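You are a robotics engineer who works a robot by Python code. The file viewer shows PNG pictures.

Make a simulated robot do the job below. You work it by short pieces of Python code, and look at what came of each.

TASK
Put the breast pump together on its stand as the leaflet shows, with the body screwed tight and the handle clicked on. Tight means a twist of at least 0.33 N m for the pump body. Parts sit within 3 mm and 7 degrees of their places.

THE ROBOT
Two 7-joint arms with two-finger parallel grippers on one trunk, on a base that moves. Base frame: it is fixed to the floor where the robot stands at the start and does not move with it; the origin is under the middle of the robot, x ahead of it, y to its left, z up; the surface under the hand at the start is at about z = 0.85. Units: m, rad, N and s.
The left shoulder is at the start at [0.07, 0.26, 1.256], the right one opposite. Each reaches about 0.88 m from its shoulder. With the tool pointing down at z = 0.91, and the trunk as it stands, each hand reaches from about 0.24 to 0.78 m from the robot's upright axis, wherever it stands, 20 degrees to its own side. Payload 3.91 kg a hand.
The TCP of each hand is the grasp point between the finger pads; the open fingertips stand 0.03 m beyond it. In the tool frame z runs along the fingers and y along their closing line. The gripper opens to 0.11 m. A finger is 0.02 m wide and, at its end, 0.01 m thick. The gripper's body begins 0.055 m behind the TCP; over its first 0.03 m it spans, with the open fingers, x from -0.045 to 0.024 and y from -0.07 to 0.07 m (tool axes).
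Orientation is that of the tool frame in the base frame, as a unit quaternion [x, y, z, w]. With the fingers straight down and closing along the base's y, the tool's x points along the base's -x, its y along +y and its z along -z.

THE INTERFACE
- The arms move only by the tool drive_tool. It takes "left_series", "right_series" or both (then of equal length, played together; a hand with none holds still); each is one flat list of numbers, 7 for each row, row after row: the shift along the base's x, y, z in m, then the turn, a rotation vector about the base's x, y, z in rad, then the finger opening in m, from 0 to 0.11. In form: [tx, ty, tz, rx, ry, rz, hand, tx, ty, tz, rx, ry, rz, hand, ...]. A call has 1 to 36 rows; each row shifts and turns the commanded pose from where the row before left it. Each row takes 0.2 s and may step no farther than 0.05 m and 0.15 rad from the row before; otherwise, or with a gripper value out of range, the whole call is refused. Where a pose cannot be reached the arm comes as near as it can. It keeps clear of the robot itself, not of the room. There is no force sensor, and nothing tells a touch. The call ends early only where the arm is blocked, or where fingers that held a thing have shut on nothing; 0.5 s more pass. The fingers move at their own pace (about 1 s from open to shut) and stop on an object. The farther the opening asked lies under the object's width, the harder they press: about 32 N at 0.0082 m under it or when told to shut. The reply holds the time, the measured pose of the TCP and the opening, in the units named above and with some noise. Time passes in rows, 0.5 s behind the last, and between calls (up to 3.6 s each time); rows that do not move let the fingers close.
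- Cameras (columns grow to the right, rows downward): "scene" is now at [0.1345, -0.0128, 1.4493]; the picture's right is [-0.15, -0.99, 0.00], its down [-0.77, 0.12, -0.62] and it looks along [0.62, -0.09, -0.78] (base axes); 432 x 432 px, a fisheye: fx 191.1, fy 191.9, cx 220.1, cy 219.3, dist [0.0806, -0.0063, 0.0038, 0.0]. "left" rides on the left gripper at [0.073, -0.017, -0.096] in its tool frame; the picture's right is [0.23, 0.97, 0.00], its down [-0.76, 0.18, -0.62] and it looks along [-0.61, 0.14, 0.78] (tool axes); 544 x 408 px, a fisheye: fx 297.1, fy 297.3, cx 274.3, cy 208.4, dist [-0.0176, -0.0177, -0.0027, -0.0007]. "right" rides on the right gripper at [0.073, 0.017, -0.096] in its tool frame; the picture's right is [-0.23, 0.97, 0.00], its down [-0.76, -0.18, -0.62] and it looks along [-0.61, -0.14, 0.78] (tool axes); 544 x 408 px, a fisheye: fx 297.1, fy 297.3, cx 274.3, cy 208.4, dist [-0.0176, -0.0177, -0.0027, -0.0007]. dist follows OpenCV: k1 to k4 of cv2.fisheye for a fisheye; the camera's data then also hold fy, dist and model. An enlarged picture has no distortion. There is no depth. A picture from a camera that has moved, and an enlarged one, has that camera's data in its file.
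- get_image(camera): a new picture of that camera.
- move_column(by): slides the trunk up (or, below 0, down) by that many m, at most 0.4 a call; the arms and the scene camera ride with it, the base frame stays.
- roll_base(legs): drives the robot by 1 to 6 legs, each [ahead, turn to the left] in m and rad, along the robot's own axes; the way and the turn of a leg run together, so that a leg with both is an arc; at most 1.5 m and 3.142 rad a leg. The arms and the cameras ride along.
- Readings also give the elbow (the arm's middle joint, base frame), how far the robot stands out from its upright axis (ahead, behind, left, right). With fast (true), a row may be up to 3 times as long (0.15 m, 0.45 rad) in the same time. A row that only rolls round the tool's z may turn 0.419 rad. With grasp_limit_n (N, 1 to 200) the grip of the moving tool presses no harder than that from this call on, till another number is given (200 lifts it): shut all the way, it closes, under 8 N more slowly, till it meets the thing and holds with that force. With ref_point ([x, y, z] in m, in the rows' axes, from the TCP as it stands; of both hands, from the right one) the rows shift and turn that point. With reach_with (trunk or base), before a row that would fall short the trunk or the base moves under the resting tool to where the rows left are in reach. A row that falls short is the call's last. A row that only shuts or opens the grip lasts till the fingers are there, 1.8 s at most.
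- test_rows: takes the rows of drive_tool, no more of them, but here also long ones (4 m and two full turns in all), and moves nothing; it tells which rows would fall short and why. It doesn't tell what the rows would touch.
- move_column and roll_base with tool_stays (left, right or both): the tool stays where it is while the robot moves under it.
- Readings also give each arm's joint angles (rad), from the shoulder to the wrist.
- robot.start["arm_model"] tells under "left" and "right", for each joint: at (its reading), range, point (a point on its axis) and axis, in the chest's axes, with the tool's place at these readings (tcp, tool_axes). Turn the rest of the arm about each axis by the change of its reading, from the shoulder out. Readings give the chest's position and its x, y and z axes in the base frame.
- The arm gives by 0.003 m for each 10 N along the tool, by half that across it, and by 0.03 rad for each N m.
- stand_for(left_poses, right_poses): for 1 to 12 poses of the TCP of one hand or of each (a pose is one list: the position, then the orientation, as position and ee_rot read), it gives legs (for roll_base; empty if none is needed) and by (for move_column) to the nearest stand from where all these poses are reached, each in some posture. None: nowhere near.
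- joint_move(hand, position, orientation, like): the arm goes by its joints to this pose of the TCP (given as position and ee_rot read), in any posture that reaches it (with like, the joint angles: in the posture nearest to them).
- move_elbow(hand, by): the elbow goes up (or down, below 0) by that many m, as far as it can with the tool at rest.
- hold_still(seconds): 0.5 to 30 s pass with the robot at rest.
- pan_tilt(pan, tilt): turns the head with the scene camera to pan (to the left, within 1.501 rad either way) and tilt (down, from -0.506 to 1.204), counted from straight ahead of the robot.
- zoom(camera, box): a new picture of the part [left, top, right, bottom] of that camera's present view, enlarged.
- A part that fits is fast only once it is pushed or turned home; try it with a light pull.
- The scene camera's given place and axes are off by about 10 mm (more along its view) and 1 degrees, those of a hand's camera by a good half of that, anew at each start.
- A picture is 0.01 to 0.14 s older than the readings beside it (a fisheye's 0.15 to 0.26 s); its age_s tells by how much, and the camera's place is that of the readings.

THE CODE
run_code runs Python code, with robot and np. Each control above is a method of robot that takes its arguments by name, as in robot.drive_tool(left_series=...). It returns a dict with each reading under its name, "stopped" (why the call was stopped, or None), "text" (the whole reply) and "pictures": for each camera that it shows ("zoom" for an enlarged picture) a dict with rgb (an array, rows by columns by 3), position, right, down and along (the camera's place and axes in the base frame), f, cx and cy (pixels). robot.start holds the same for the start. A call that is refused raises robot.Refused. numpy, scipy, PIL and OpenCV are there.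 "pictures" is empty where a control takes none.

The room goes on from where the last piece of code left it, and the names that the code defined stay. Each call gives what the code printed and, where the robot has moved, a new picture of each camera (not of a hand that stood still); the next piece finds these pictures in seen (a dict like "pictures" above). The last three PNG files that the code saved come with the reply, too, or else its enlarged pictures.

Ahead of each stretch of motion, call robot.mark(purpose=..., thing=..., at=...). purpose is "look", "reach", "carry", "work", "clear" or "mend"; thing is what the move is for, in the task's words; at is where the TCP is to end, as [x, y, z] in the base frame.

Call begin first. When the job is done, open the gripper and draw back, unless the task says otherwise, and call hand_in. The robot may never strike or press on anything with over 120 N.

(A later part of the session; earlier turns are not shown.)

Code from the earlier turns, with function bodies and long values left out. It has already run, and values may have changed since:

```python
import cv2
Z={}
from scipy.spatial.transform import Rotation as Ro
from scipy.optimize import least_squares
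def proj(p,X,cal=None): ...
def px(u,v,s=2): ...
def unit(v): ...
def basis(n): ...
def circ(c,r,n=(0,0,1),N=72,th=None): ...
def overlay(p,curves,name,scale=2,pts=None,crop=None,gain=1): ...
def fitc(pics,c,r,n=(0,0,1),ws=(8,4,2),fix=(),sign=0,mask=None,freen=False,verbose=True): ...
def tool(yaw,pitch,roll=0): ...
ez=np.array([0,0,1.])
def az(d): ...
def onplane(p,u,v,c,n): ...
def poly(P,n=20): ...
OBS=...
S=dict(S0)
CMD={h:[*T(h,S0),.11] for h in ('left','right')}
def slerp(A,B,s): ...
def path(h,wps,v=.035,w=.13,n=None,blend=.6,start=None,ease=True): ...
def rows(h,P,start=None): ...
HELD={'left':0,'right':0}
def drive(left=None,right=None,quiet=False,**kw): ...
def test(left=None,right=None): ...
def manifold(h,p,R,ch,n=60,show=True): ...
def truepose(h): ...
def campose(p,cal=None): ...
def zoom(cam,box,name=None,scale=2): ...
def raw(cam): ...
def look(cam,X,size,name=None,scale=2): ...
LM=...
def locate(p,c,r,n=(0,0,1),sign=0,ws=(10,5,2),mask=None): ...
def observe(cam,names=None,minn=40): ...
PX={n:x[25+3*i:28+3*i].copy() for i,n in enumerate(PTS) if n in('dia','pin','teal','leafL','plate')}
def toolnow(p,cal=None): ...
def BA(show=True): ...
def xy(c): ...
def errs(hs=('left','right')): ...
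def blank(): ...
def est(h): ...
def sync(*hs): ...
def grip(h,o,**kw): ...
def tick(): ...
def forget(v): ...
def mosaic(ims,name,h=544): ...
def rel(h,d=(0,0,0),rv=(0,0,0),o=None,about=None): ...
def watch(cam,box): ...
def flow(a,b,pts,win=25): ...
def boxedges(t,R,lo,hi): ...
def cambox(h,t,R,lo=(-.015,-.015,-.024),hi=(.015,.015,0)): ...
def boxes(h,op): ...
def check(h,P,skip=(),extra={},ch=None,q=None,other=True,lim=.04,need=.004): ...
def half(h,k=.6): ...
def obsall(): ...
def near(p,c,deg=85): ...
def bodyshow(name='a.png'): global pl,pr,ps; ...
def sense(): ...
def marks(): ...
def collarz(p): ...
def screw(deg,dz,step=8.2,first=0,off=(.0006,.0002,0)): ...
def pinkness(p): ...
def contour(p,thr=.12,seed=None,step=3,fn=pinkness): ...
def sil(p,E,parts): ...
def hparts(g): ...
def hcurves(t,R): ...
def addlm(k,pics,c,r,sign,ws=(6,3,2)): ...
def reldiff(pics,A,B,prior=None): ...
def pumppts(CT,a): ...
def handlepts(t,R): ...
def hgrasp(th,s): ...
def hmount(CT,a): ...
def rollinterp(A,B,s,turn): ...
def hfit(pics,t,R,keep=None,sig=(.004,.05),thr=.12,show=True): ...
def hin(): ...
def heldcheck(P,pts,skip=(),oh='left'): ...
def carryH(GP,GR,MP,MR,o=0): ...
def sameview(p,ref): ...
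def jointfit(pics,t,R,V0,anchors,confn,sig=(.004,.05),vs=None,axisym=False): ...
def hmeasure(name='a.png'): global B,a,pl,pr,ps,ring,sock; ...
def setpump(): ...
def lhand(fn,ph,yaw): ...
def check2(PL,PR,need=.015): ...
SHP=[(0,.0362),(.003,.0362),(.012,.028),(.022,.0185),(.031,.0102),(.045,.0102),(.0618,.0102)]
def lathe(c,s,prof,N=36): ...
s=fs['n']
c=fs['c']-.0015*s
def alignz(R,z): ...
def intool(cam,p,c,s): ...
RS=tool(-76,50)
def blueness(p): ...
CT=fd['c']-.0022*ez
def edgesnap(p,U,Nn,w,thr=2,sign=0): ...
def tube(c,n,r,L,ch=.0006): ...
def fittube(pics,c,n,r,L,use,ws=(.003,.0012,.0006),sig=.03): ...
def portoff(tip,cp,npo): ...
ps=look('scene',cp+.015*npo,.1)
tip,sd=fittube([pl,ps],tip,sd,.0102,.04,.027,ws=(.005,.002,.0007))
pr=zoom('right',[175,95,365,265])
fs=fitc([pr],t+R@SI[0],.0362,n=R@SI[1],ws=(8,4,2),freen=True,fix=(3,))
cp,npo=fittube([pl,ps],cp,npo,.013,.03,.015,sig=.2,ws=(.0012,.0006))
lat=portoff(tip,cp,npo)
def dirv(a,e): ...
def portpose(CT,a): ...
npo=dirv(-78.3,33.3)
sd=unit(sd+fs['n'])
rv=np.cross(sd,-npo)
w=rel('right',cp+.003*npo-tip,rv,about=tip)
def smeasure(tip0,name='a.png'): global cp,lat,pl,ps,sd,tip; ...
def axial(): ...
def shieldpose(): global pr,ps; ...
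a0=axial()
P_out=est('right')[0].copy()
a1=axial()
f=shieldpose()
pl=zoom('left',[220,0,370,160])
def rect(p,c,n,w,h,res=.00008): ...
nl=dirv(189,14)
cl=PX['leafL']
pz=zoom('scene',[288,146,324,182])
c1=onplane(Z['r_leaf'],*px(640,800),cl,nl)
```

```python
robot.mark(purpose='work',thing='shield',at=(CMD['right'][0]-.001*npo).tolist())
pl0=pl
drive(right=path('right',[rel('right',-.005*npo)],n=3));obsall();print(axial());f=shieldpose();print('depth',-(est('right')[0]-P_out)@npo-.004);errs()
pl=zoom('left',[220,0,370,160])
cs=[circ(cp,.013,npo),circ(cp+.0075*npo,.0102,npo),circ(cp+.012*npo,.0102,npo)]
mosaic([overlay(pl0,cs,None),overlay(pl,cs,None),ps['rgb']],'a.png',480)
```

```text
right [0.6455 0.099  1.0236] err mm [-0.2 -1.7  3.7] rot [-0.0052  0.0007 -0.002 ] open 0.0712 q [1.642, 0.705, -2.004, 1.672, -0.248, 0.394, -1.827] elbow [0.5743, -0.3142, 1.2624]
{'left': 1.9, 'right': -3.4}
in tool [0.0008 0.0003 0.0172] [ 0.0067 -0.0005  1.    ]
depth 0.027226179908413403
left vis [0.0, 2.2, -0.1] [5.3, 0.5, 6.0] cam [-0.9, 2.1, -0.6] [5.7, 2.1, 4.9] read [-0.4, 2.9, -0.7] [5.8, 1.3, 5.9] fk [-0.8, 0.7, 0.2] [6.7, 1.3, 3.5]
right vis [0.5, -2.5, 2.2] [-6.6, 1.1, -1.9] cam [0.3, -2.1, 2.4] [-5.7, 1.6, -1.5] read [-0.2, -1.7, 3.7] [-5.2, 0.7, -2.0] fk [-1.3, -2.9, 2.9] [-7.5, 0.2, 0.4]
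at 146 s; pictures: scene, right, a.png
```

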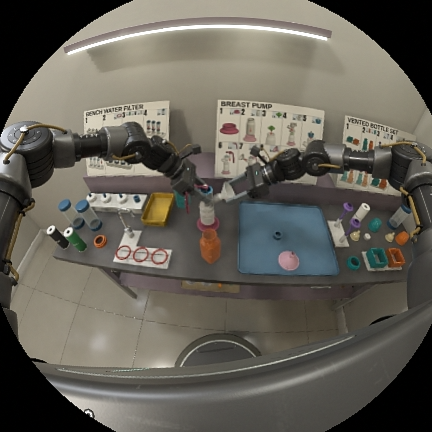

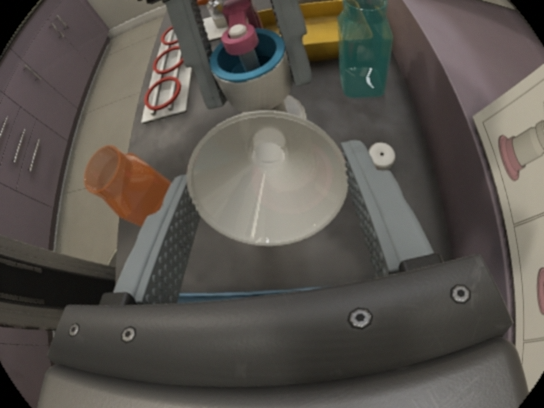

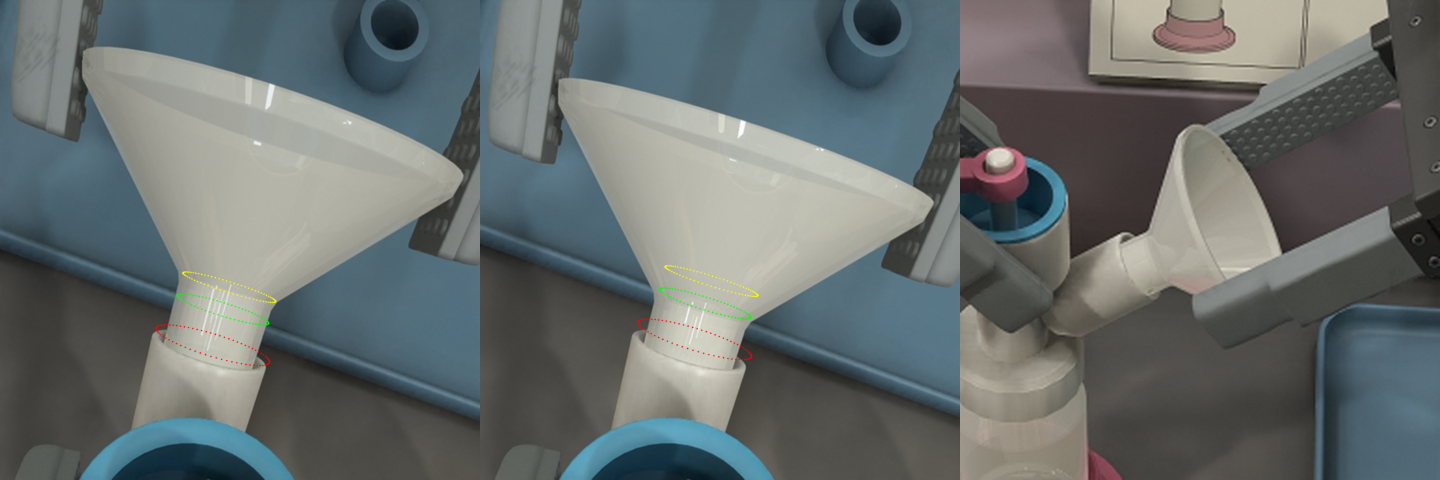

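```python
pl0=pl
drive(right=path('right',[rel('right',-.004*npo)],n=3));obsall();print(axial());f=shieldpose();print('depth',-(est('right')[0]-P_out)@npo-.004)
pl=zoom('left',[220,0,370,160])
dif=lambda a,b:np.clip(abs(a['rgb'].astype(int)-b['rgb'])*4,0,255).astype(np.uint8)
mosaic([pl['rgb'],dif(pl0,pl),look('scene',CT-.07*ez,.26)['rgb']],'a.png',480)
```

```text
right [0.6449 0.1005 1.0225] err mm [-0.1 -3.4  4.8] rot [-0.005  -0.0006  0.0005] open 0.0712 q [1.637, 0.702, -2.002, 1.669, -0.246, 0.393, -1.827] elbow [0.5748, -0.3139, 1.2615]
{'left': 2.2, 'right': -6.2}
in tool [0.0008 0.0003 0.0172] [ 0.006  -0.0002  1.    ]
depth 0.02845497707285152
at 147 s; pictures: scene, a.png
```

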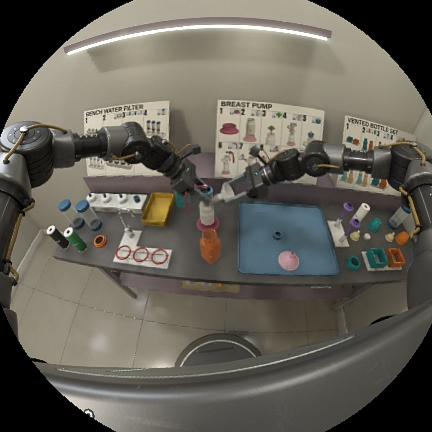

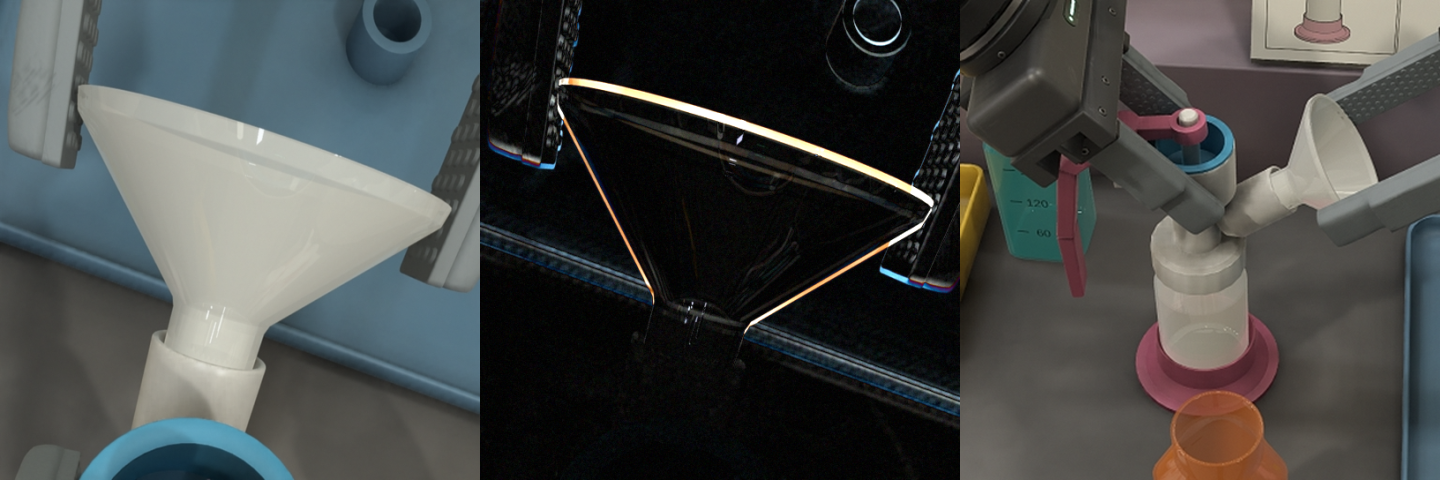

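```python
pl0=pl
drive(right=path('right',[rel('right',.0098*npo)],n=4));obsall();print(axial())
pl=zoom('left',[220,0,370,160]);PLSH=pl
mosaic([pl['rgb'],dif(pl0,pl)],'a.png',360)
```

```text
right [0.6445 0.0971 1.0232] err mm [-2.2  1.2  0.1] rot [-0.009   0.0003 -0.0021] open 0.0712 q [1.642, 0.71, -2.002, 1.676, -0.251, 0.393, -1.827] elbow [0.5748, -0.3144, 1.2617]
{'left': 0.9, 'right': 1.2}
at 148 s; pictures: scene, a.png
```

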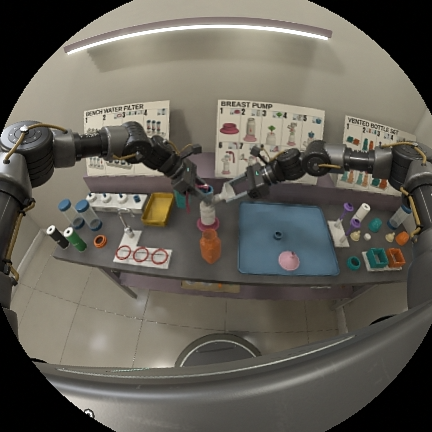

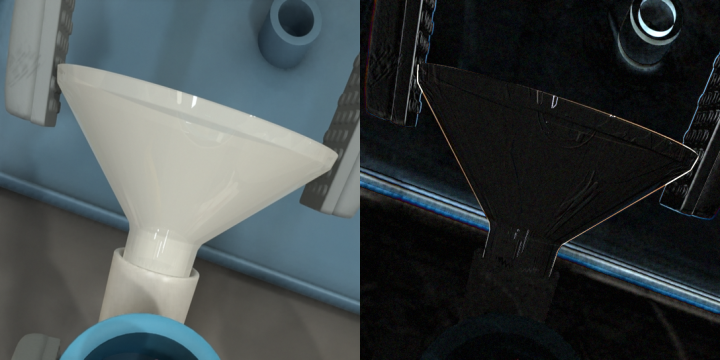

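```python
PA=-78.3
def shieldface(CT,PA): c,n=portpose(CT,PA);return c+.0355*n,-n
def setpump(): OBS['pump']=np.concatenate([pumppts(CT,PA),handlepts(*hmount(CT,PA))]+lathe(*shieldface(CT,PA),SHP))
setpump();HELD.update(left=0,right=0)
HO=np.array([.615,-.025,1.11]);RHO=tool(97,0);fn=-RHO[:,2];RLH=lhand(fn,45,-45)
p,R,_=CMD['right'];sr=(p,R,.092)
PR=path('right',[(p+.04*npo,None,None),(HO+.06*fn,RHO,None)],start=sr,blend=.45)
p,R,_=CMD['left'];sl=(p,R,.064)
Rc=tool(-48,45);CU=xy(LM['cush_hole']['c']);GC=CU+.8995*ez-.021*Rc[:,2];PRE=GC+.024*ez-.004*Rc[:,2]
PL=path('left',[(p-.04*R[:,2]+.02*ez,None,None),([.575,.19,1.115],tool(-66,48),.05),([.535,.02,1.07],tool(-50,45),.036),(PRE+[-.002,.015,.04],Rc,None),(PRE,None,None)],start=sl,blend=.4,v=.036)
check('right',PR,other=False);check('left',PL,other=False);check2(PL,PR);r=test(left=PL+[(GC,Rc,.036)],right=PR);blank()
```

```text
right 8 rows; ik err 0.0002 [ 0.77  1.24 -0.96  1.86 -0.18  0.76 -1.96] elbow [ 0.44 -0.5   1.16] {'pump': (0.01, 'tip-1', 0)}
left 16 rows; ik err 0.0002 [ 1.12 -0.24 -1.51  1.57 -0.86 -0.76 -1.46] elbow [0.37 0.28 1.1 ] {'cushion': (0.0141, 'tip1', 15), 'pump': (0.0099, 'tip-1', 0)}
between arms (0.014, 'cam', 14)
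Traceback (most recent call last):
  File "code93", line 12, in <module>
    check('right',PR,other=False);check('left',PL,other=False);check2(PL,PR);r=test(left=PL+[(GC,Rc,.036)],right=PR);blank()
                                                               ~~~~~~^^^^^^^
  File "code77", line 8, in check2
    print('between arms',best);assert best[0]>need
                                      ^^^^^^^^^^^^
AssertionError
at 148 s; pictures: none, as the robot has not moved
```

```python
HO=np.array([.645,-.025,1.12]);RHO=tool(97,0);fn=-RHO[:,2];RLH=lhand(fn,42,-45)
p,R,_=CMD['right'];PR=path('right',[(p+.04*npo,None,None),(HO+.06*fn,RHO,None)],start=sr,blend=.45)
p,R,_=CMD['left'];Rc=tool(-48,42);GC=CU+.8992*ez-.021*Rc[:,2];PRE=GC+.024*ez-.004*Rc[:,2]
PL=path('left',[(p-.04*R[:,2]+.02*ez,None,None),([.57,.19,1.115],tool(-66,47),.05),([.525,.0,1.04],tool(-50,42),.036),(PRE+[-.002,.015,.03],Rc,None),(PRE,None,None)],start=sl,blend=.4,v=.036)
check('right',PR,other=False);check('left',PL,other=False,lim=.06);check2(PL,PR,.03)
def test(left=None,right=None):
    Ps={h:list(P) for h,P in (('left',left),('right',right)) if P};N=max(len(P) for P in Ps.values())
    for P in Ps.values(): P+=[P[-1]]*(N-len(P))
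    k=int(np.ceil(N/36));t=robot.test_rows(**{h+'_series':rows(h,P[::-1][::k][::-1]) for h,P in Ps.items()})['text'];print(t);assert t.startswith('every row')
test(left=PL+[(GC,Rc,.036)],right=PR)
robot.mark(purpose='clear',thing='shield',at=(CMD['right'][0]+.04*npo).tolist())
drive(right=[sr],quiet=True);drive(left=[sl],quiet=True)
robot.mark(purpose='reach',thing='cushion',at=GC.tolist())
drive(left=PL,right=PR);obsall();errs()
pl=look('left',CU+.88*ez,.11);pr=look('right',CT+[.01,-.04,-.04],.24)
CUP=[(0,.0369),(.0022,.0369),(.0025,.0335),(.005,.0335),(.0325,.008),(.0498,.008)]
mosaic([overlay(pl,lathe(CU+.8528*ez,ez,CUP),None),overlay(pr,lathe(*shieldface(CT,PA),SHP[:1])+[circ(CT+.0022*ez,.0171)],None)],'a.png',480)
```

```text
right 8 rows; ik err 0.0002 [ 0.87  1.2  -1.01  1.76 -0.22  0.82 -1.95] elbow [ 0.45 -0.49  1.16] {'pump': (0.01, 'tip-1', 0)}
left 16 rows; ik err 0.0002 [ 1.06 -0.2  -1.5   1.6  -0.77 -0.79 -1.56] elbow [0.37 0.29 1.08] {'cushion': (0.0137, 'tip1', 15), 'pump': (0.0099, 'tip-1', 0), 'trayrim': (0.0559, 'tip1', 15), 'table': (0.0584, 'hand', 15)}
between arms (0.05, 'cam', 13)
every row is in reach
left [ 0.5123 -0.1075  0.9401] err mm [-1.9  0.3  0.2] rot [ 0.0016  0.0008 -0.0003] open 0.0372 q [1.443, -0.293, -1.937, 1.627, -0.501, -0.621, -1.141] elbow [0.4056, 0.2698, 1.2037]
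right [ 0.6528 -0.0841  1.121 ] err mm [0.5 0.5 1. ] rot [-0.002  -0.0001 -0.0001] open 0.0914 q [1.405, 1.225, -1.82, 1.752, 0.246, 0.822, -1.763] elbow [0.4734, -0.4837, 1.2249]
left vis [-0.6, -0.0, -0.1] [1.9, 1.7, -1.8] cam [-0.1, 0.0, -0.2] [2.9, 0.8, -1.7] read [-1.9, 0.3, 0.2] [1.6, 0.8, -0.3] fk [-0.4, 1.1, 0.6] [3.0, 2.4, -0.9]
right vis [1.4, -0.8, -0.5] [-3.2, -1.3, 1.2] cam [1.0, -0.6, -0.3] [-2.7, -0.3, 1.6] read [0.5, 0.5, 1.0] [-2.0, -0.1, -0.1] fk [1.8, 1.1, 0.9] [-4.3, -1.7, 1.1]
at 153 s; pictures: scene, right, left, a.png
```

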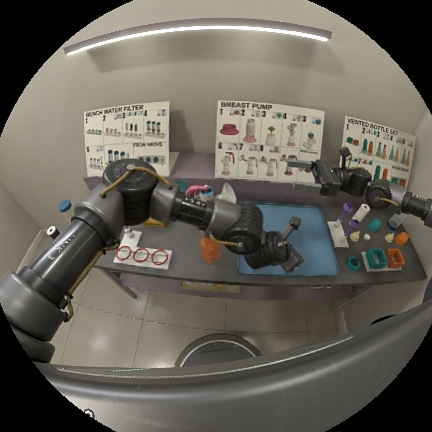

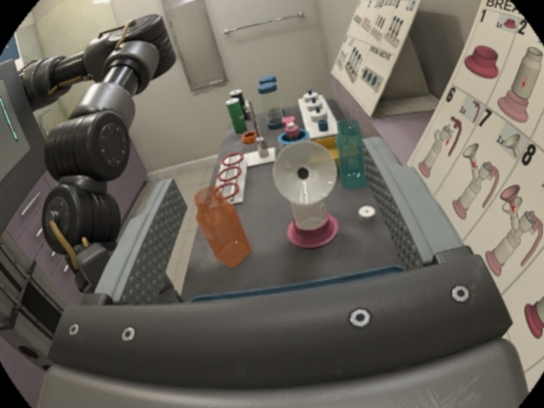

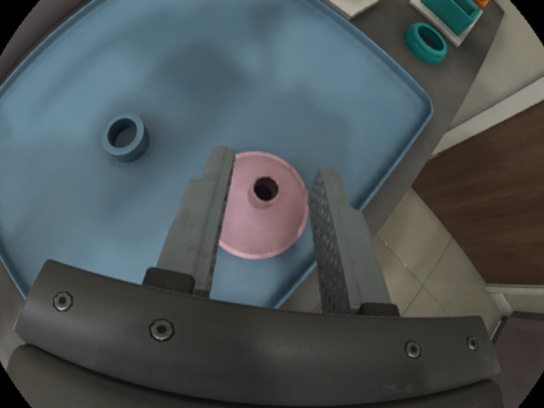

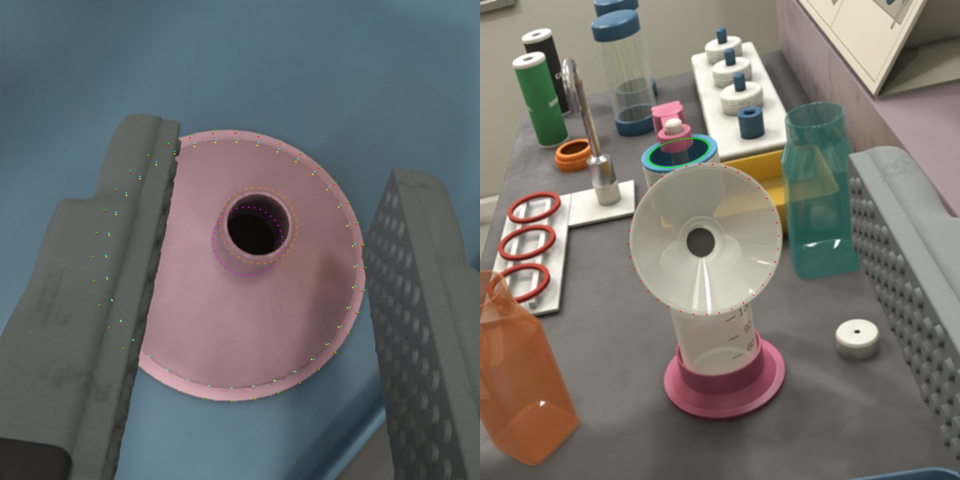

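```python
half('left',.7);CU=xy(LM['cush_hole']['c']);GC=CU+.8992*ez-.021*Rc[:,2]
drive(left=path('left',[(GC,Rc,None)],n=3))
observe('left',['cush_rim','cush_hole'],minn=35);BA(False);t,R=est('left');d=R.T@(CU+.8992*ez-t);print('stem in tool',d);assert abs(d[1])<.003
CI=(R.T@(CU+.8528*ez-t)*[1,0,1],R.T@ez)
grip('left',.004);HELD['left']=.015;assert S['left_opening']>.012
for k in('cush_hole','cush_rim'): LM[k]['live']=False
OBS.pop('cushion')
LHP=HO-RLH@CI[0];p=CMD['left'][0]
PL=path('left',[(p+[0,.006,.05],None,None),([.555,.0,1.075],slerp(Rc,RLH,.5),None),(LHP,RLH,None)],blend=.45)
check('left',PL,need=.015);assert heldcheck(PL,np.concatenate(lathe(*CI,CUP)),oh='right')>.012;test(left=PL)
robot.mark(purpose='carry',thing='cushion',at=LHP.tolist())
drive(left=PL);obsall();errs()
t,R=est('left');c=t+R@CI[0];s=R@CI[1];print(c,s)
pr=look('right',c,.11);pl=look('left',c+.02*s,.12);ps=look('scene',c,.13)
fs=fitc([pr,pl,ps],c+.001*s,.0369,n=s,ws=(8,4,2),freen=True)
mosaic([overlay(p,lathe(fs['c']-.001*fs['n'],fs['n'],[CUP[0],CUP[4],CUP[5]]),None) for p in (pr,ps)],'a.png',544)
```

```text
left [ 0.5166 -0.1104  0.9129] err mm [ 0.4 -0.4 -0.4] rot [ 0.0016  0.0008 -0.0003] open 0.0372 q [1.356, -0.286, -1.941, 1.566, -0.459, -0.625, -1.251] elbow [0.399, 0.2695, 1.1723]
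left cush_rim:ok [-0.9 -0.6  0.1] n50 m0.11; cush_hole:ok [-0.8 -0.7  0.1] n47 m0.21
stem in tool [-0.0003  0.0004  0.0204]
left [ 0.517  -0.1101  0.9131] err mm [ 0.8 -0.1 -0.2] rot [ 0.0016  0.0008 -0.0003] open 0.0148 q [1.354, -0.286, -1.941, 1.566, -0.461, -0.627, -1.25] elbow [0.399, 0.2683, 1.1674]
left 18 rows; ik err 0.0002 [ 1.09  0.14 -1.27  1.83 -0.22 -0.72 -0.22] elbow [0.34 0.42 1.09] {}
held {'holder': (0.0493, 0), 'trayrim': (0.0173, 0), 'other': (0.0062, 12)}
Traceback (most recent call last):
  File "code95", line 11, in <module>
    check('left',PL,need=.015);assert heldcheck(PL,np.concatenate(lathe(*CI,CUP)),oh='right')>.012;test(left=PL)
                                      ^^^^^^^^^^^^^^^^^^^^^^^^^^^^^^^^^^^^^^^^^^^^^^^^^^^^^^^^^^^^
AssertionError
at 155 s; pictures: scene, right, left, 1253_zoom.png, 1254_zoom.png
```

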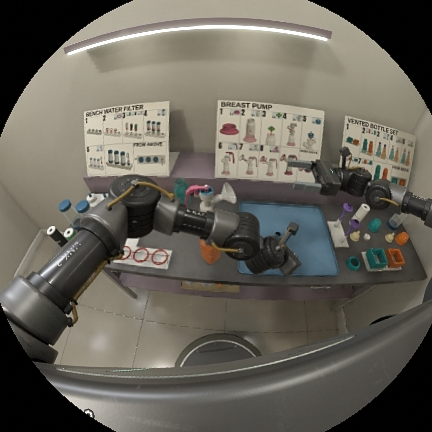

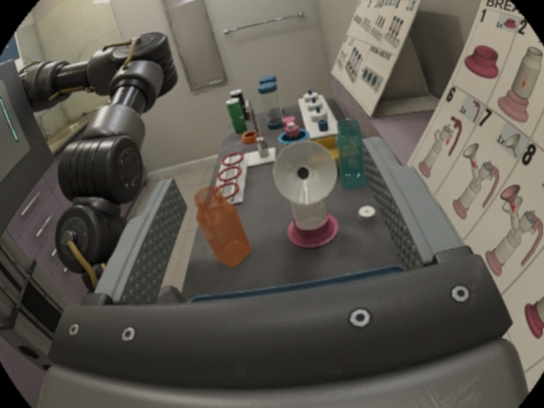

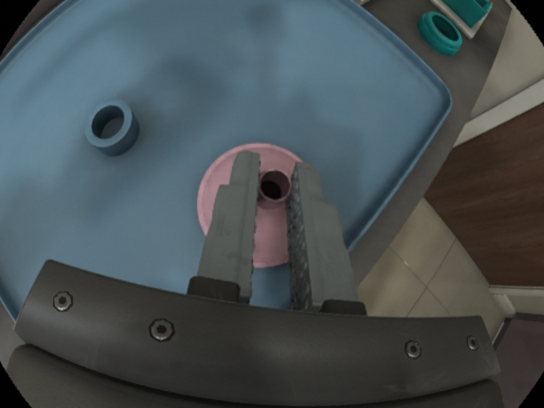

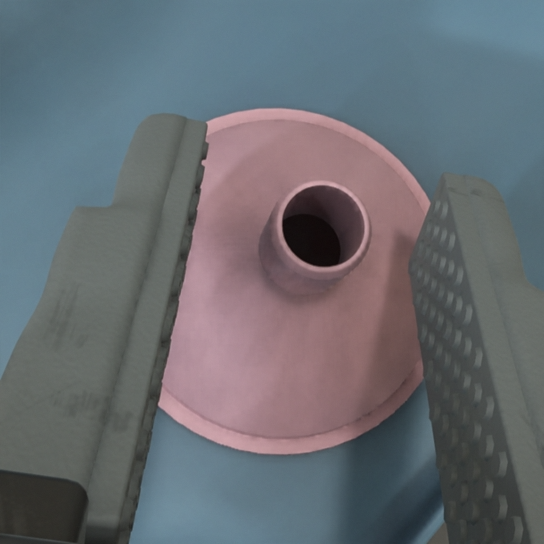

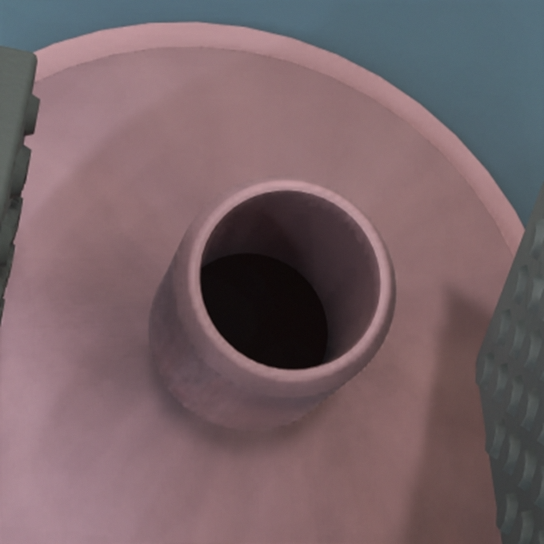

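```python
PL=path('left',[(p+[0,.008,.05],None,None),([.55,.032,1.088],slerp(Rc,RLH,.5),None),(LHP,RLH,None)],blend=.45)
check('left',PL,need=.015,lim=.06);assert heldcheck(PL,np.concatenate(lathe(*CI,CUP)),oh='right')>.012;test(left=PL)
robot.mark(purpose='carry',thing='cushion',at=LHP.tolist())
drive(left=PL);obsall();errs()
t,R=est('left');c=t+R@CI[0];s=R@CI[1];print(c,s)
pr=look('right',c,.11);pl=look('left',c+.02*s,.12);ps=look('scene',c,.13)
fs=fitc([pr,pl,ps],c+.001*s,.0369,n=s,ws=(8,4,2),freen=True)
mosaic([overlay(p,lathe(fs['c']-.001*fs['n'],fs['n'],[CUP[0],CUP[4],CUP[5]]),None) for p in (pr,ps)],'a.png',544)
```

```text
left 18 rows; ik err 0.0001 [ 1.09  0.14 -1.27  1.83 -0.22 -0.72 -0.22] elbow [0.34 0.42 1.09] {'pump': (0.0522, 'cam', 17), 'trayrim': (0.0535, 'tip1', 0), 'other': (0.0427, 'cam', 2), 'table': (0.047, 'hand', 0)}
held {'holder': (0.049, 0), 'trayrim': (0.0173, 0), 'other': (0.0227, 12)}
every row is in reach
left [0.6231 0.0338 1.1243] err mm [-0.   0.8  0.7] rot [ 0.0022  0.0045 -0.0011] open 0.0148 q [1.119, 0.145, -1.309, 1.824, -0.204, -0.716, -0.194] elbow [0.344, 0.4193, 1.0967]
left vis [1.0, 1.5, -1.2] [0.4, 1.8, 3.4] cam [1.0, 1.5, -1.2] [0.4, 1.8, 3.4] read [-0.0, 0.8, 0.7] [2.2, 4.5, -1.1] fk [1.5, 3.3, -1.1] [2.5, 1.9, 2.6]
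right vis [1.4, -0.4, -1.0] [-3.3, -0.2, 0.6] cam [1.1, -0.7, -0.5] [-2.8, -0.1, 1.5] read [0.6, 0.5, 0.9] [-2.0, -0.1, -0.1] fk [1.0, 0.9, -0.2] [-3.2, -3.1, 0.9]
[ 0.6458 -0.0234  1.1194] [-0.1253  0.9921  0.0015]
c [ 0.6458 -0.022   1.1181] r 0.0372 [-0.1635  0.986  -0.0337] n [53, 47, 32] med 0.36
at 159 s; pictures: scene, left, a.png
```

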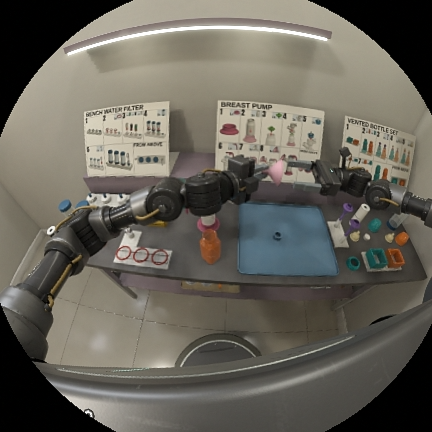

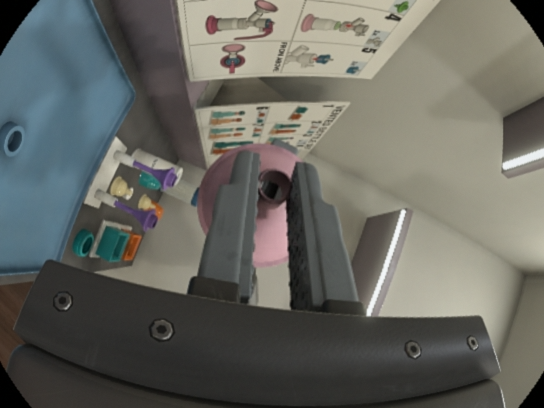

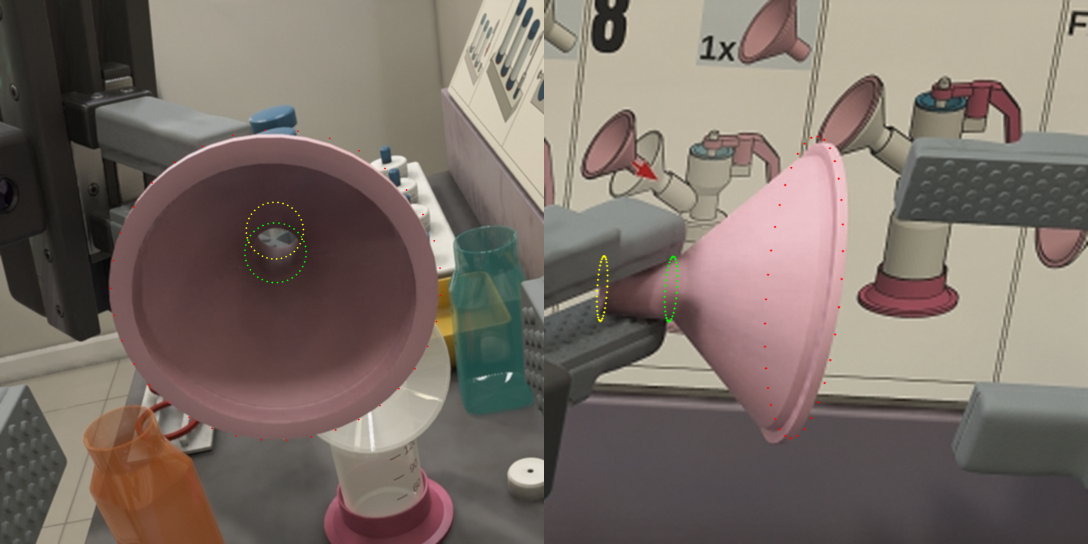

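```python
def cparts(rf=.0368,tf=.002,rc=.0338,zc=.005,zs=.032,rs=.008,L=.0498):
    cy=lambda P:np.concatenate([circ([0,0,z],r,N=64) for z,r in P])
    return [cy([(0,rf),(tf,rf)]),cy([(tf,rc),(zc,rc),(zs,rs)]),cy([(zs-.002,rs),(L-.003,rs),(L,rs-.001)])]
def frame(s): a,b=basis(s);return np.c_[a,b,unit(s)]
# shape from the pictures on the tray
tp=[Z['s_cush'],Z['r_cush']]+[p for p,_ in LM['cush_rim']['obs'] if p['cam']=='right'][1:5];Et=[contour(p,.04) for p in tp];c0=CU+.8528*ez
V=[c0+v for v in cparts()];Et=[E[abs(sil(p,E,V))<6] for p,E in zip(tp,Et)]
g0=np.array([.0368,.002,.0338,.005,.032])
sres=least_squares(lambda x:np.r_[np.concatenate([sil(p,E,[c0+x[:3]+v for v in cparts(*x[3:])]) for p,E in zip(tp,Et)]),(x[3:]-g0)/.0005],np.r_[0,0,0,g0],loss='soft_l1',x_scale=.001,max_nfev=15);print(sres.x,np.median(abs(sres.fun)))
CV=cparts(*sres.x[3:]);CG=sres.x[3:]
ccon=lambda p:contour(p,.09)
c1,B1=jointfit([pr,pl,ps],c,frame(s),CV,[],ccon,sig=(.003,.03),vs={'left':2,'right':1.2,'scene':1});s1=B1[:,2];print(c1,s1)
CUP=[(0,CG[0]),(CG[1],CG[0]),(CG[1],CG[2]),(CG[3],CG[2]),(CG[4],.008),(.0498,.007)]
mosaic([overlay(p,lathe(c1,s1,[CUP[0],CUP[4],CUP[5]]),None) for p in (pr,pl,ps)],'a.png',480)
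```

```text
[ 0.     -0.      0.0007  0.0371  0.0018  0.0335  0.0047  0.0312] 0.17641566538137
joint [[-1.3, 0.2, -1.5, 16.5, 14.9, 5.3], [-0.6, -0.5, 0.1, 0.3, -0.7, -0.2], [-1.2, 1.1, 0.1, -0.8, -1.3, 0.0], [0.1, -0.3, 0.8, 0.7, 0.3, -0.1]] [276, 142, 155] [[], [], []] med 0.12
[ 0.6444 -0.0232  1.118 ] [-0.1304  0.9913  0.0198]
at 159 s; pictures: a.png
```

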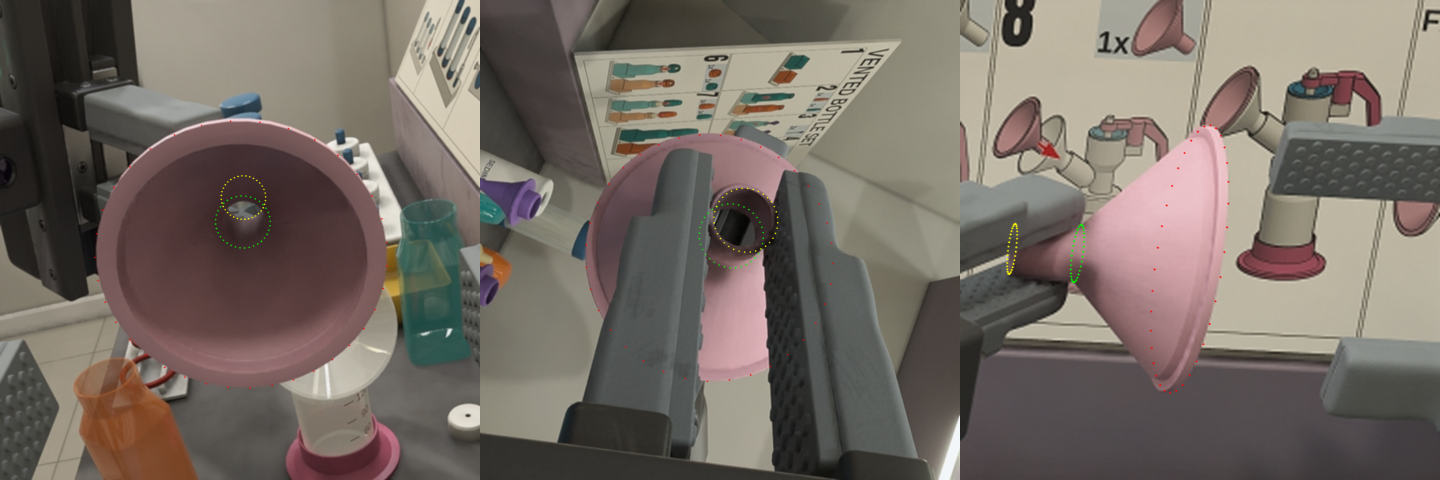

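```python
s=unit(s1+s);t,R=toolnow(pr);CMD['right'][0]=CMD['right'][0]+.8*(t-CMD['right'][0])
Rg=alignz(RHO,s);pg=c1-.025*s
robot.mark(purpose='reach',thing='cushion',at=pg.tolist())
drive(right=path('right',[(pg,Rg,.088)],n=4))
def cin(z0=.025,box=[170,75,370,260]):
    global pr
    pr=zoom('right',box);t,R=toolnow(pr);E=ccon(pr);x=np.array([0,0,z0,0,0])
    V=lambda x:[t+(x[:3]+v@Ro.from_rotvec([x[3],x[4],0]).as_matrix().T)@R.T for v in CV]
    for lim in (14,5,2.5):
        Ek=E[abs(sil(pr,E,V(x)))<lim];sr_=least_squares(lambda x:np.r_[sil(pr,Ek,V(x)),x[3:]/.02],x,loss='cauchy',f_scale=lim/5,x_scale=.001);x=sr_.x
    print('cushion in tool mm/mrad',(x*1e3).round(1),len(Ek),'%.2f'%np.median(abs(sr_.fun)));return x
xc=cin();ps=look('scene',c1,.12);t,R=toolnow(pr)
mosaic([overlay(pr,[circ(t+R@xc[:3],CG[0],R[:,2])],None),ps['rgb']],'a.png',480)
```

```text
right [ 0.6452 -0.0471  1.1194] err mm [-2.4  0.9  1.7] rot [-0.0056  0.     -0.0072] open 0.0888 q [1.391, 1.166, -1.805, 1.794, 0.244, 0.724, -1.775] elbow [0.4871, -0.4662, 1.2185]
cushion in tool mm/mrad [ -0.4   2.2  28.2   3.4 -14. ] 315 0.40
at 160 s; pictures: scene, right, a.png
```

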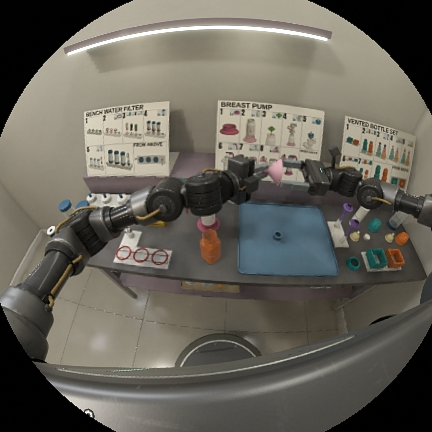

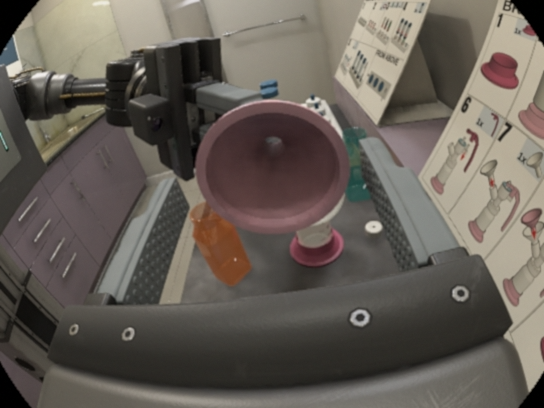

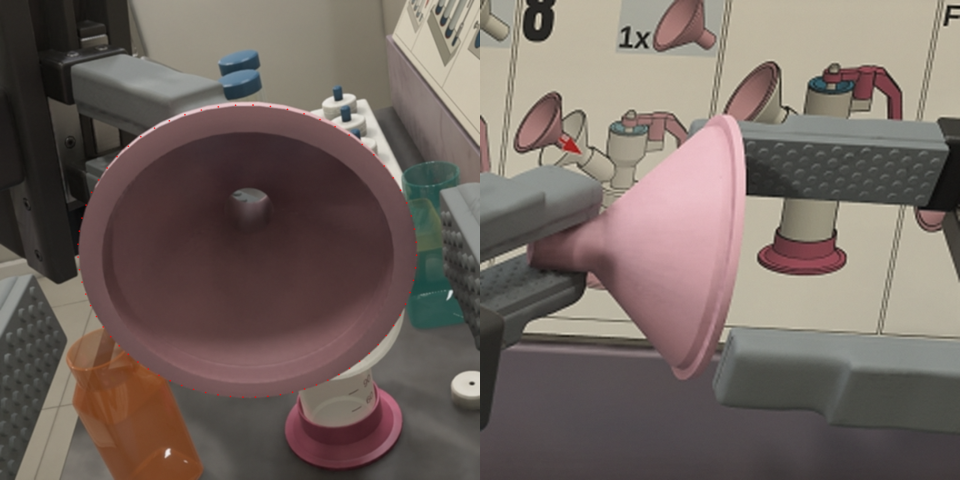

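```python
o=S['right_opening']/2;t,R=est('right')
cs=[t+poly(np.array([[-.01,g*y,0],[-.01,g*y,.03],[.01,g*y,.03],[.01,g*y,0]]),10)@R.T for g,y in ((1,o),(-1,o),(-1,o+.01))]
E=ccon(ps);B=frame(s);aa,bb=basis(c1-ps['position']);x=np.zeros(2)
for lim in (8,3):
    Vf=lambda x:[c1+aa*x[0]+bb*x[1]+v@B.T for v in CV];Ek=E[abs(sil(ps,E,Vf(x)))<lim];x=least_squares(lambda x:sil(ps,Ek,Vf(x)),x,loss='cauchy',x_scale=.001).x
c2=c1+aa*x[0]+bb*x[1];print('scene: cushion in tool',R.T@(c2-t))
tt,RR=toolnow(pr)
for rr in (.0362,.0366,.037):
    f=fitc([pr],tt+RR@xc[:3],rr,n=RR[:,2],ws=(5,3,2),fix=(3,),verbose=False);print(rr,RR.T@(f['c']-tt))
overlay(ps,cs+lathe(c2,s,CUP[:2],60),'a.png',2,crop=[300,170,760,780])
```

```text
scene: cushion in tool [-0.0002  0.0019  0.0241]
0.0362 [0.0012 0.0028 0.0253]
0.0366 [0.0004 0.0026 0.0266]
0.037 [-0.0004  0.0024  0.0279]
at 160 s; pictures: a.png
```

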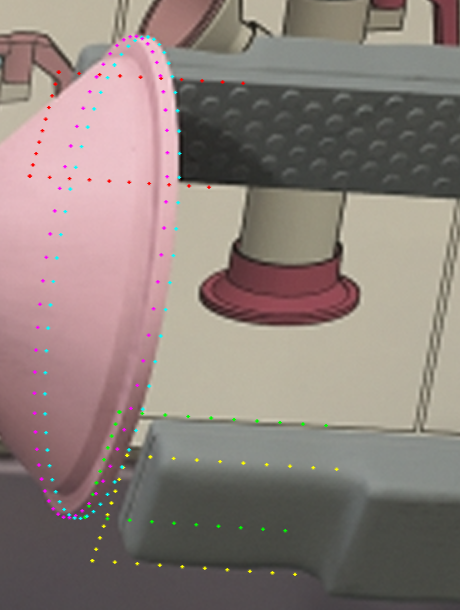

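```python
R=CMD['right'][1];drive(right=path('right',[rel('right',R@[0,.0022,.003],o=.081)],n=2))
def cin(z0=.025):
    global pr
    pr=zoom('right',[170,75,370,260]);tt,RR=toolnow(pr);f=fitc([pr],tt+RR@[0,0,z0],.0368,n=RR[:,2],ws=(12,5,2),fix=(3,),freen=True,verbose=False)
    a,b=intool('right',pr,f['c'],f['n']);print('cushion in tool',a,b);return a,b
a_,b_=cin()
assert .022<a_[2]<.0262 and abs(a_[1])<.0015
grip('right',.06);HELD['right']=.073;a_,b_=cin()
mosaic([pr['rgb'],look('scene',c1,.12)['rgb']],'a.png',400)
```

```text
right [ 0.6474 -0.0425  1.1186] err mm [-2.   2.3  0.9] rot [-0.0076 -0.0001  0.001 ] open 0.0805 q [1.389, 1.152, -1.803, 1.778, 0.244, 0.733, -1.772] elbow [0.4904, -0.4619, 1.2176]
cushion in tool [0.0004 0.0012 0.0213] [0.0002 0.0046 1.    ]
Traceback (most recent call last):
  File "code100", line 8, in <module>
    assert .022<a_[2]<.0262 and abs(a_[1])<.0015
           ^^^^^^^^^^^^^^^^^^^^^^^^^^^^^^^^^^^^^
AssertionError
at 161 s; pictures: scene, right, 1283_zoom.png
```

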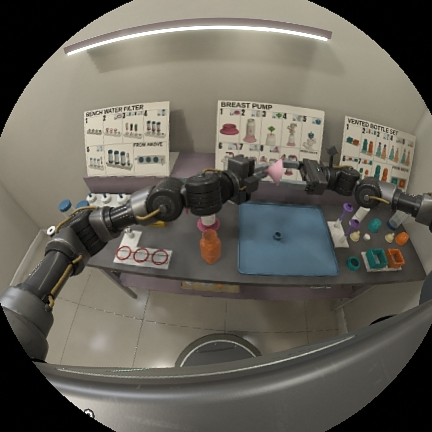

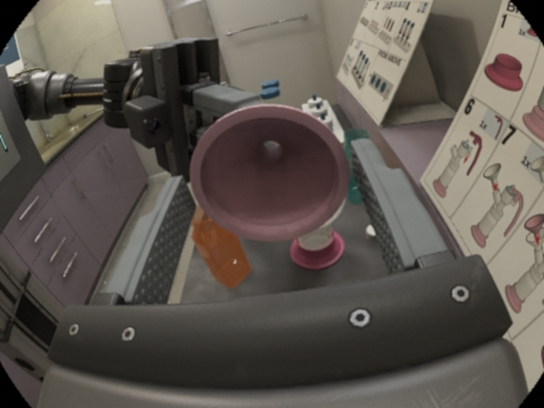

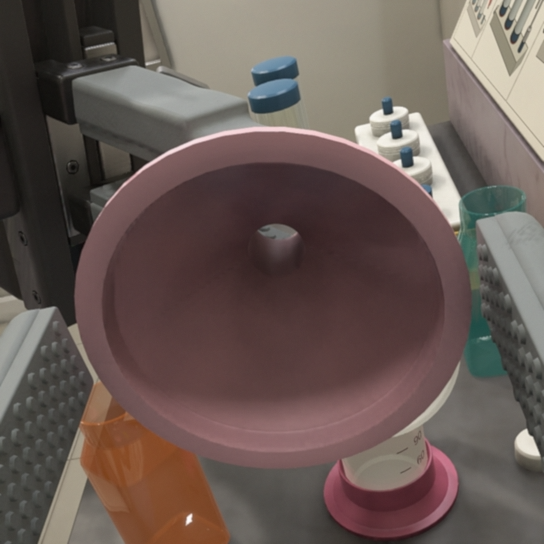

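```python
R=CMD['right'][1];drive(right=path('right',[rel('right',R@[0,.0009,-.0025],o=.078)],n=2),quiet=True)
a_,b_=cin(.023);assert .021<a_[2]<.0262 and abs(a_[1])<.0018
grip('right',.06);HELD['right']=.073;a_,b_=cin(a_[2])
mosaic([pr['rgb'],look('scene',c1,.12)['rgb']],'a.png',400)
```

```text
cushion in tool [-0.      0.0001  0.0239] [0.0007 0.0036 1.    ]
right [ 0.6487 -0.0465  1.1184] err mm [-1.9  0.6  0.7] rot [-0.0046 -0.001   0.0059] open 0.073 q [1.389, 1.155, -1.801, 1.773, 0.244, 0.742, -1.768] elbow [0.4903, -0.4624, 1.2183]
cushion in tool [-0.      0.0002  0.0241] [0.0006 0.0023 1.    ]
at 162 s; pictures: scene, right, a.png
```

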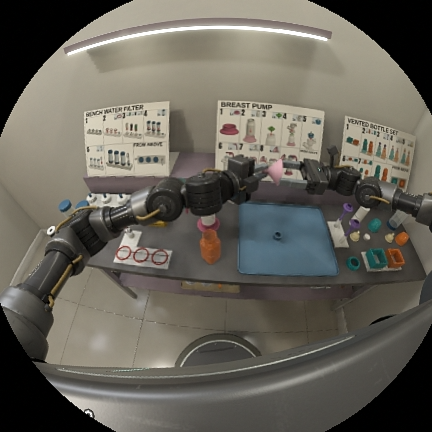

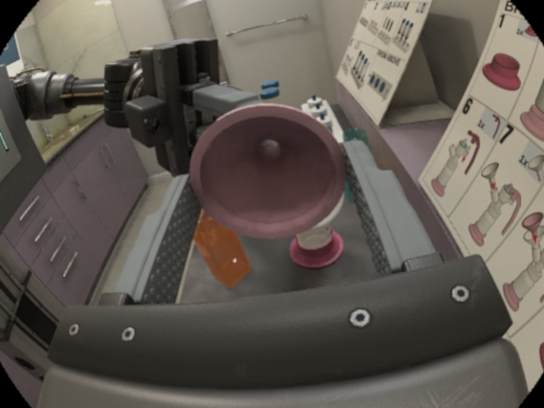

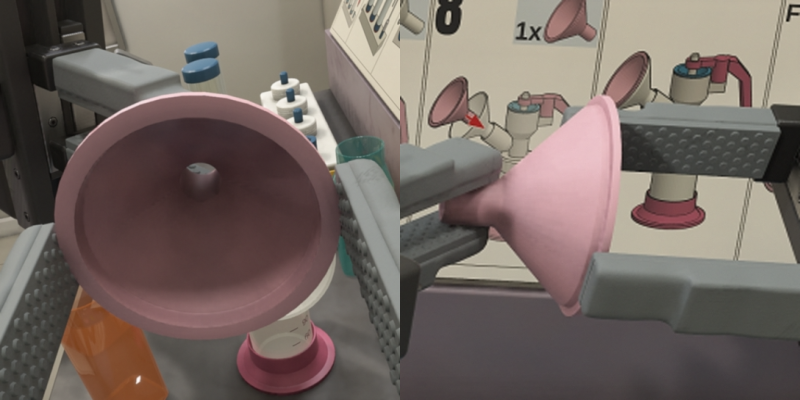

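```python
robot.mark(purpose='clear',thing='cushion',at=(CMD['left'][0]-.04*CMD['left'][1][:,2]).tolist())
grip('left',.038,quiet=True);HELD['left']=0
a_,b_=cin(.024);assert abs(b_[0])<.05;CI=(a_,b_)
p,R,_=CMD['left'];STD=CT-.015*ez-.017*RS[:,2];PRS=STD-.045*RS[:,2]+.008*ez
PL=path('left',[(p-.045*R[:,2],None,None),([.598,.18,1.138],slerp(R,RS,.65),.064),(PRS,RS,None)],blend=.45)
SF,sdir=shieldface(CT,PA);RI=tool(PA+180,33.3)
PR=[tuple(CMD['right'])]*7+path('right',[(SF-(.058+.024)*sdir,RI,None)],n=9)
check('left',PL,other=False);check('right',PR,other=False);check2(PL,PR);assert heldcheck(PR,np.concatenate(lathe(*CI,CUP)),oh=None)>.008
test(left=PL,right=PR)
robot.mark(purpose='carry',thing='cushion',at=(SF-.026*sdir).tolist())
drive(left=PL,right=PR);obsall();errs();a_,b_=cin(.024)
pl=look('left',CT,.08);ps=look('scene',CT+[.01,-.05,-.005],.19)
zl=locate(pl,CT+.0022*ez,.0171,sign=1,ws=(20,8,3));t,R=toolnow(pl);print('cup seen by left',zl[0],len(zl[1]),zl[2])
mosaic([overlay(pl,[circ(zl[0],.0171)],None),overlay(ps,lathe(SF,sdir,SHP[:1]),None)],'a.png',440)
```

```text
cushion in tool [0.0004 0.0003 0.0242] [-0.0175 -0.0029  0.9998]
left 21 rows; ik err 0.0002 [ 1.71  0.3  -1.81  1.36 -0.76  0.53 -1.97] elbow [0.35 0.48 1.3 ] {'pump': (0.0192, 'tip-1', 18)}
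right 16 rows; ik err 0.0001 [ 1.39  0.86 -1.43  1.69 -0.74  0.42 -2.03] elbow [ 0.55 -0.37  1.21] {}
between arms (0.041, 'tip-1', 0)
held {'pump': (0.0287, 15)}
every row is in reach
left [0.6164 0.2258 1.0626] err mm [-0.6  0.4  0. ] rot [ 0.003  -0.0015 -0.0006] open 0.063 q [1.752, 0.297, -1.897, 1.374, -0.668, 0.553, -1.915] elbow [0.3464, 0.4818, 1.3127]
right [0.6552 0.0458 1.0592] err mm [-0.7  0.6  2.1] rot [-0.0022  0.0029  0.0018] open 0.073 q [1.721, 0.838, -2.007, 1.724, -0.304, 0.483, -1.85] elbow [0.5584, -0.3606, 1.2841]
left vis [0.1, -0.5, 0.4] [1.1, -1.1, -2.7] cam [-0.6, -0.0, 0.2] [2.2, 0.6, -2.5] read [-0.6, 0.4, 0.0] [3.0, -1.5, -0.6] fk [-0.1, 0.2, -1.3] [2.4, -1.8, -3.0]
right vis [-1.2, -1.7, 1.6] [0.1, 0.8, 2.5] cam [-1.8, -2.0, 2.2] [-1.5, 3.5, 0.4] read [-0.7, 0.6, 2.1] [-2.2, 2.9, 1.8] fk [-1.1, 1.0, 0.4] [-2.8, 1.6, 0.9]
cushion in tool [0.0004 0.0003 0.0242] [-0.0195 -0.0012  0.9998]
cup seen by left [0.6264 0.1866 1.0244] 72 0.5809586174294317
at 168 s; pictures: scene, right, left, a.png
```

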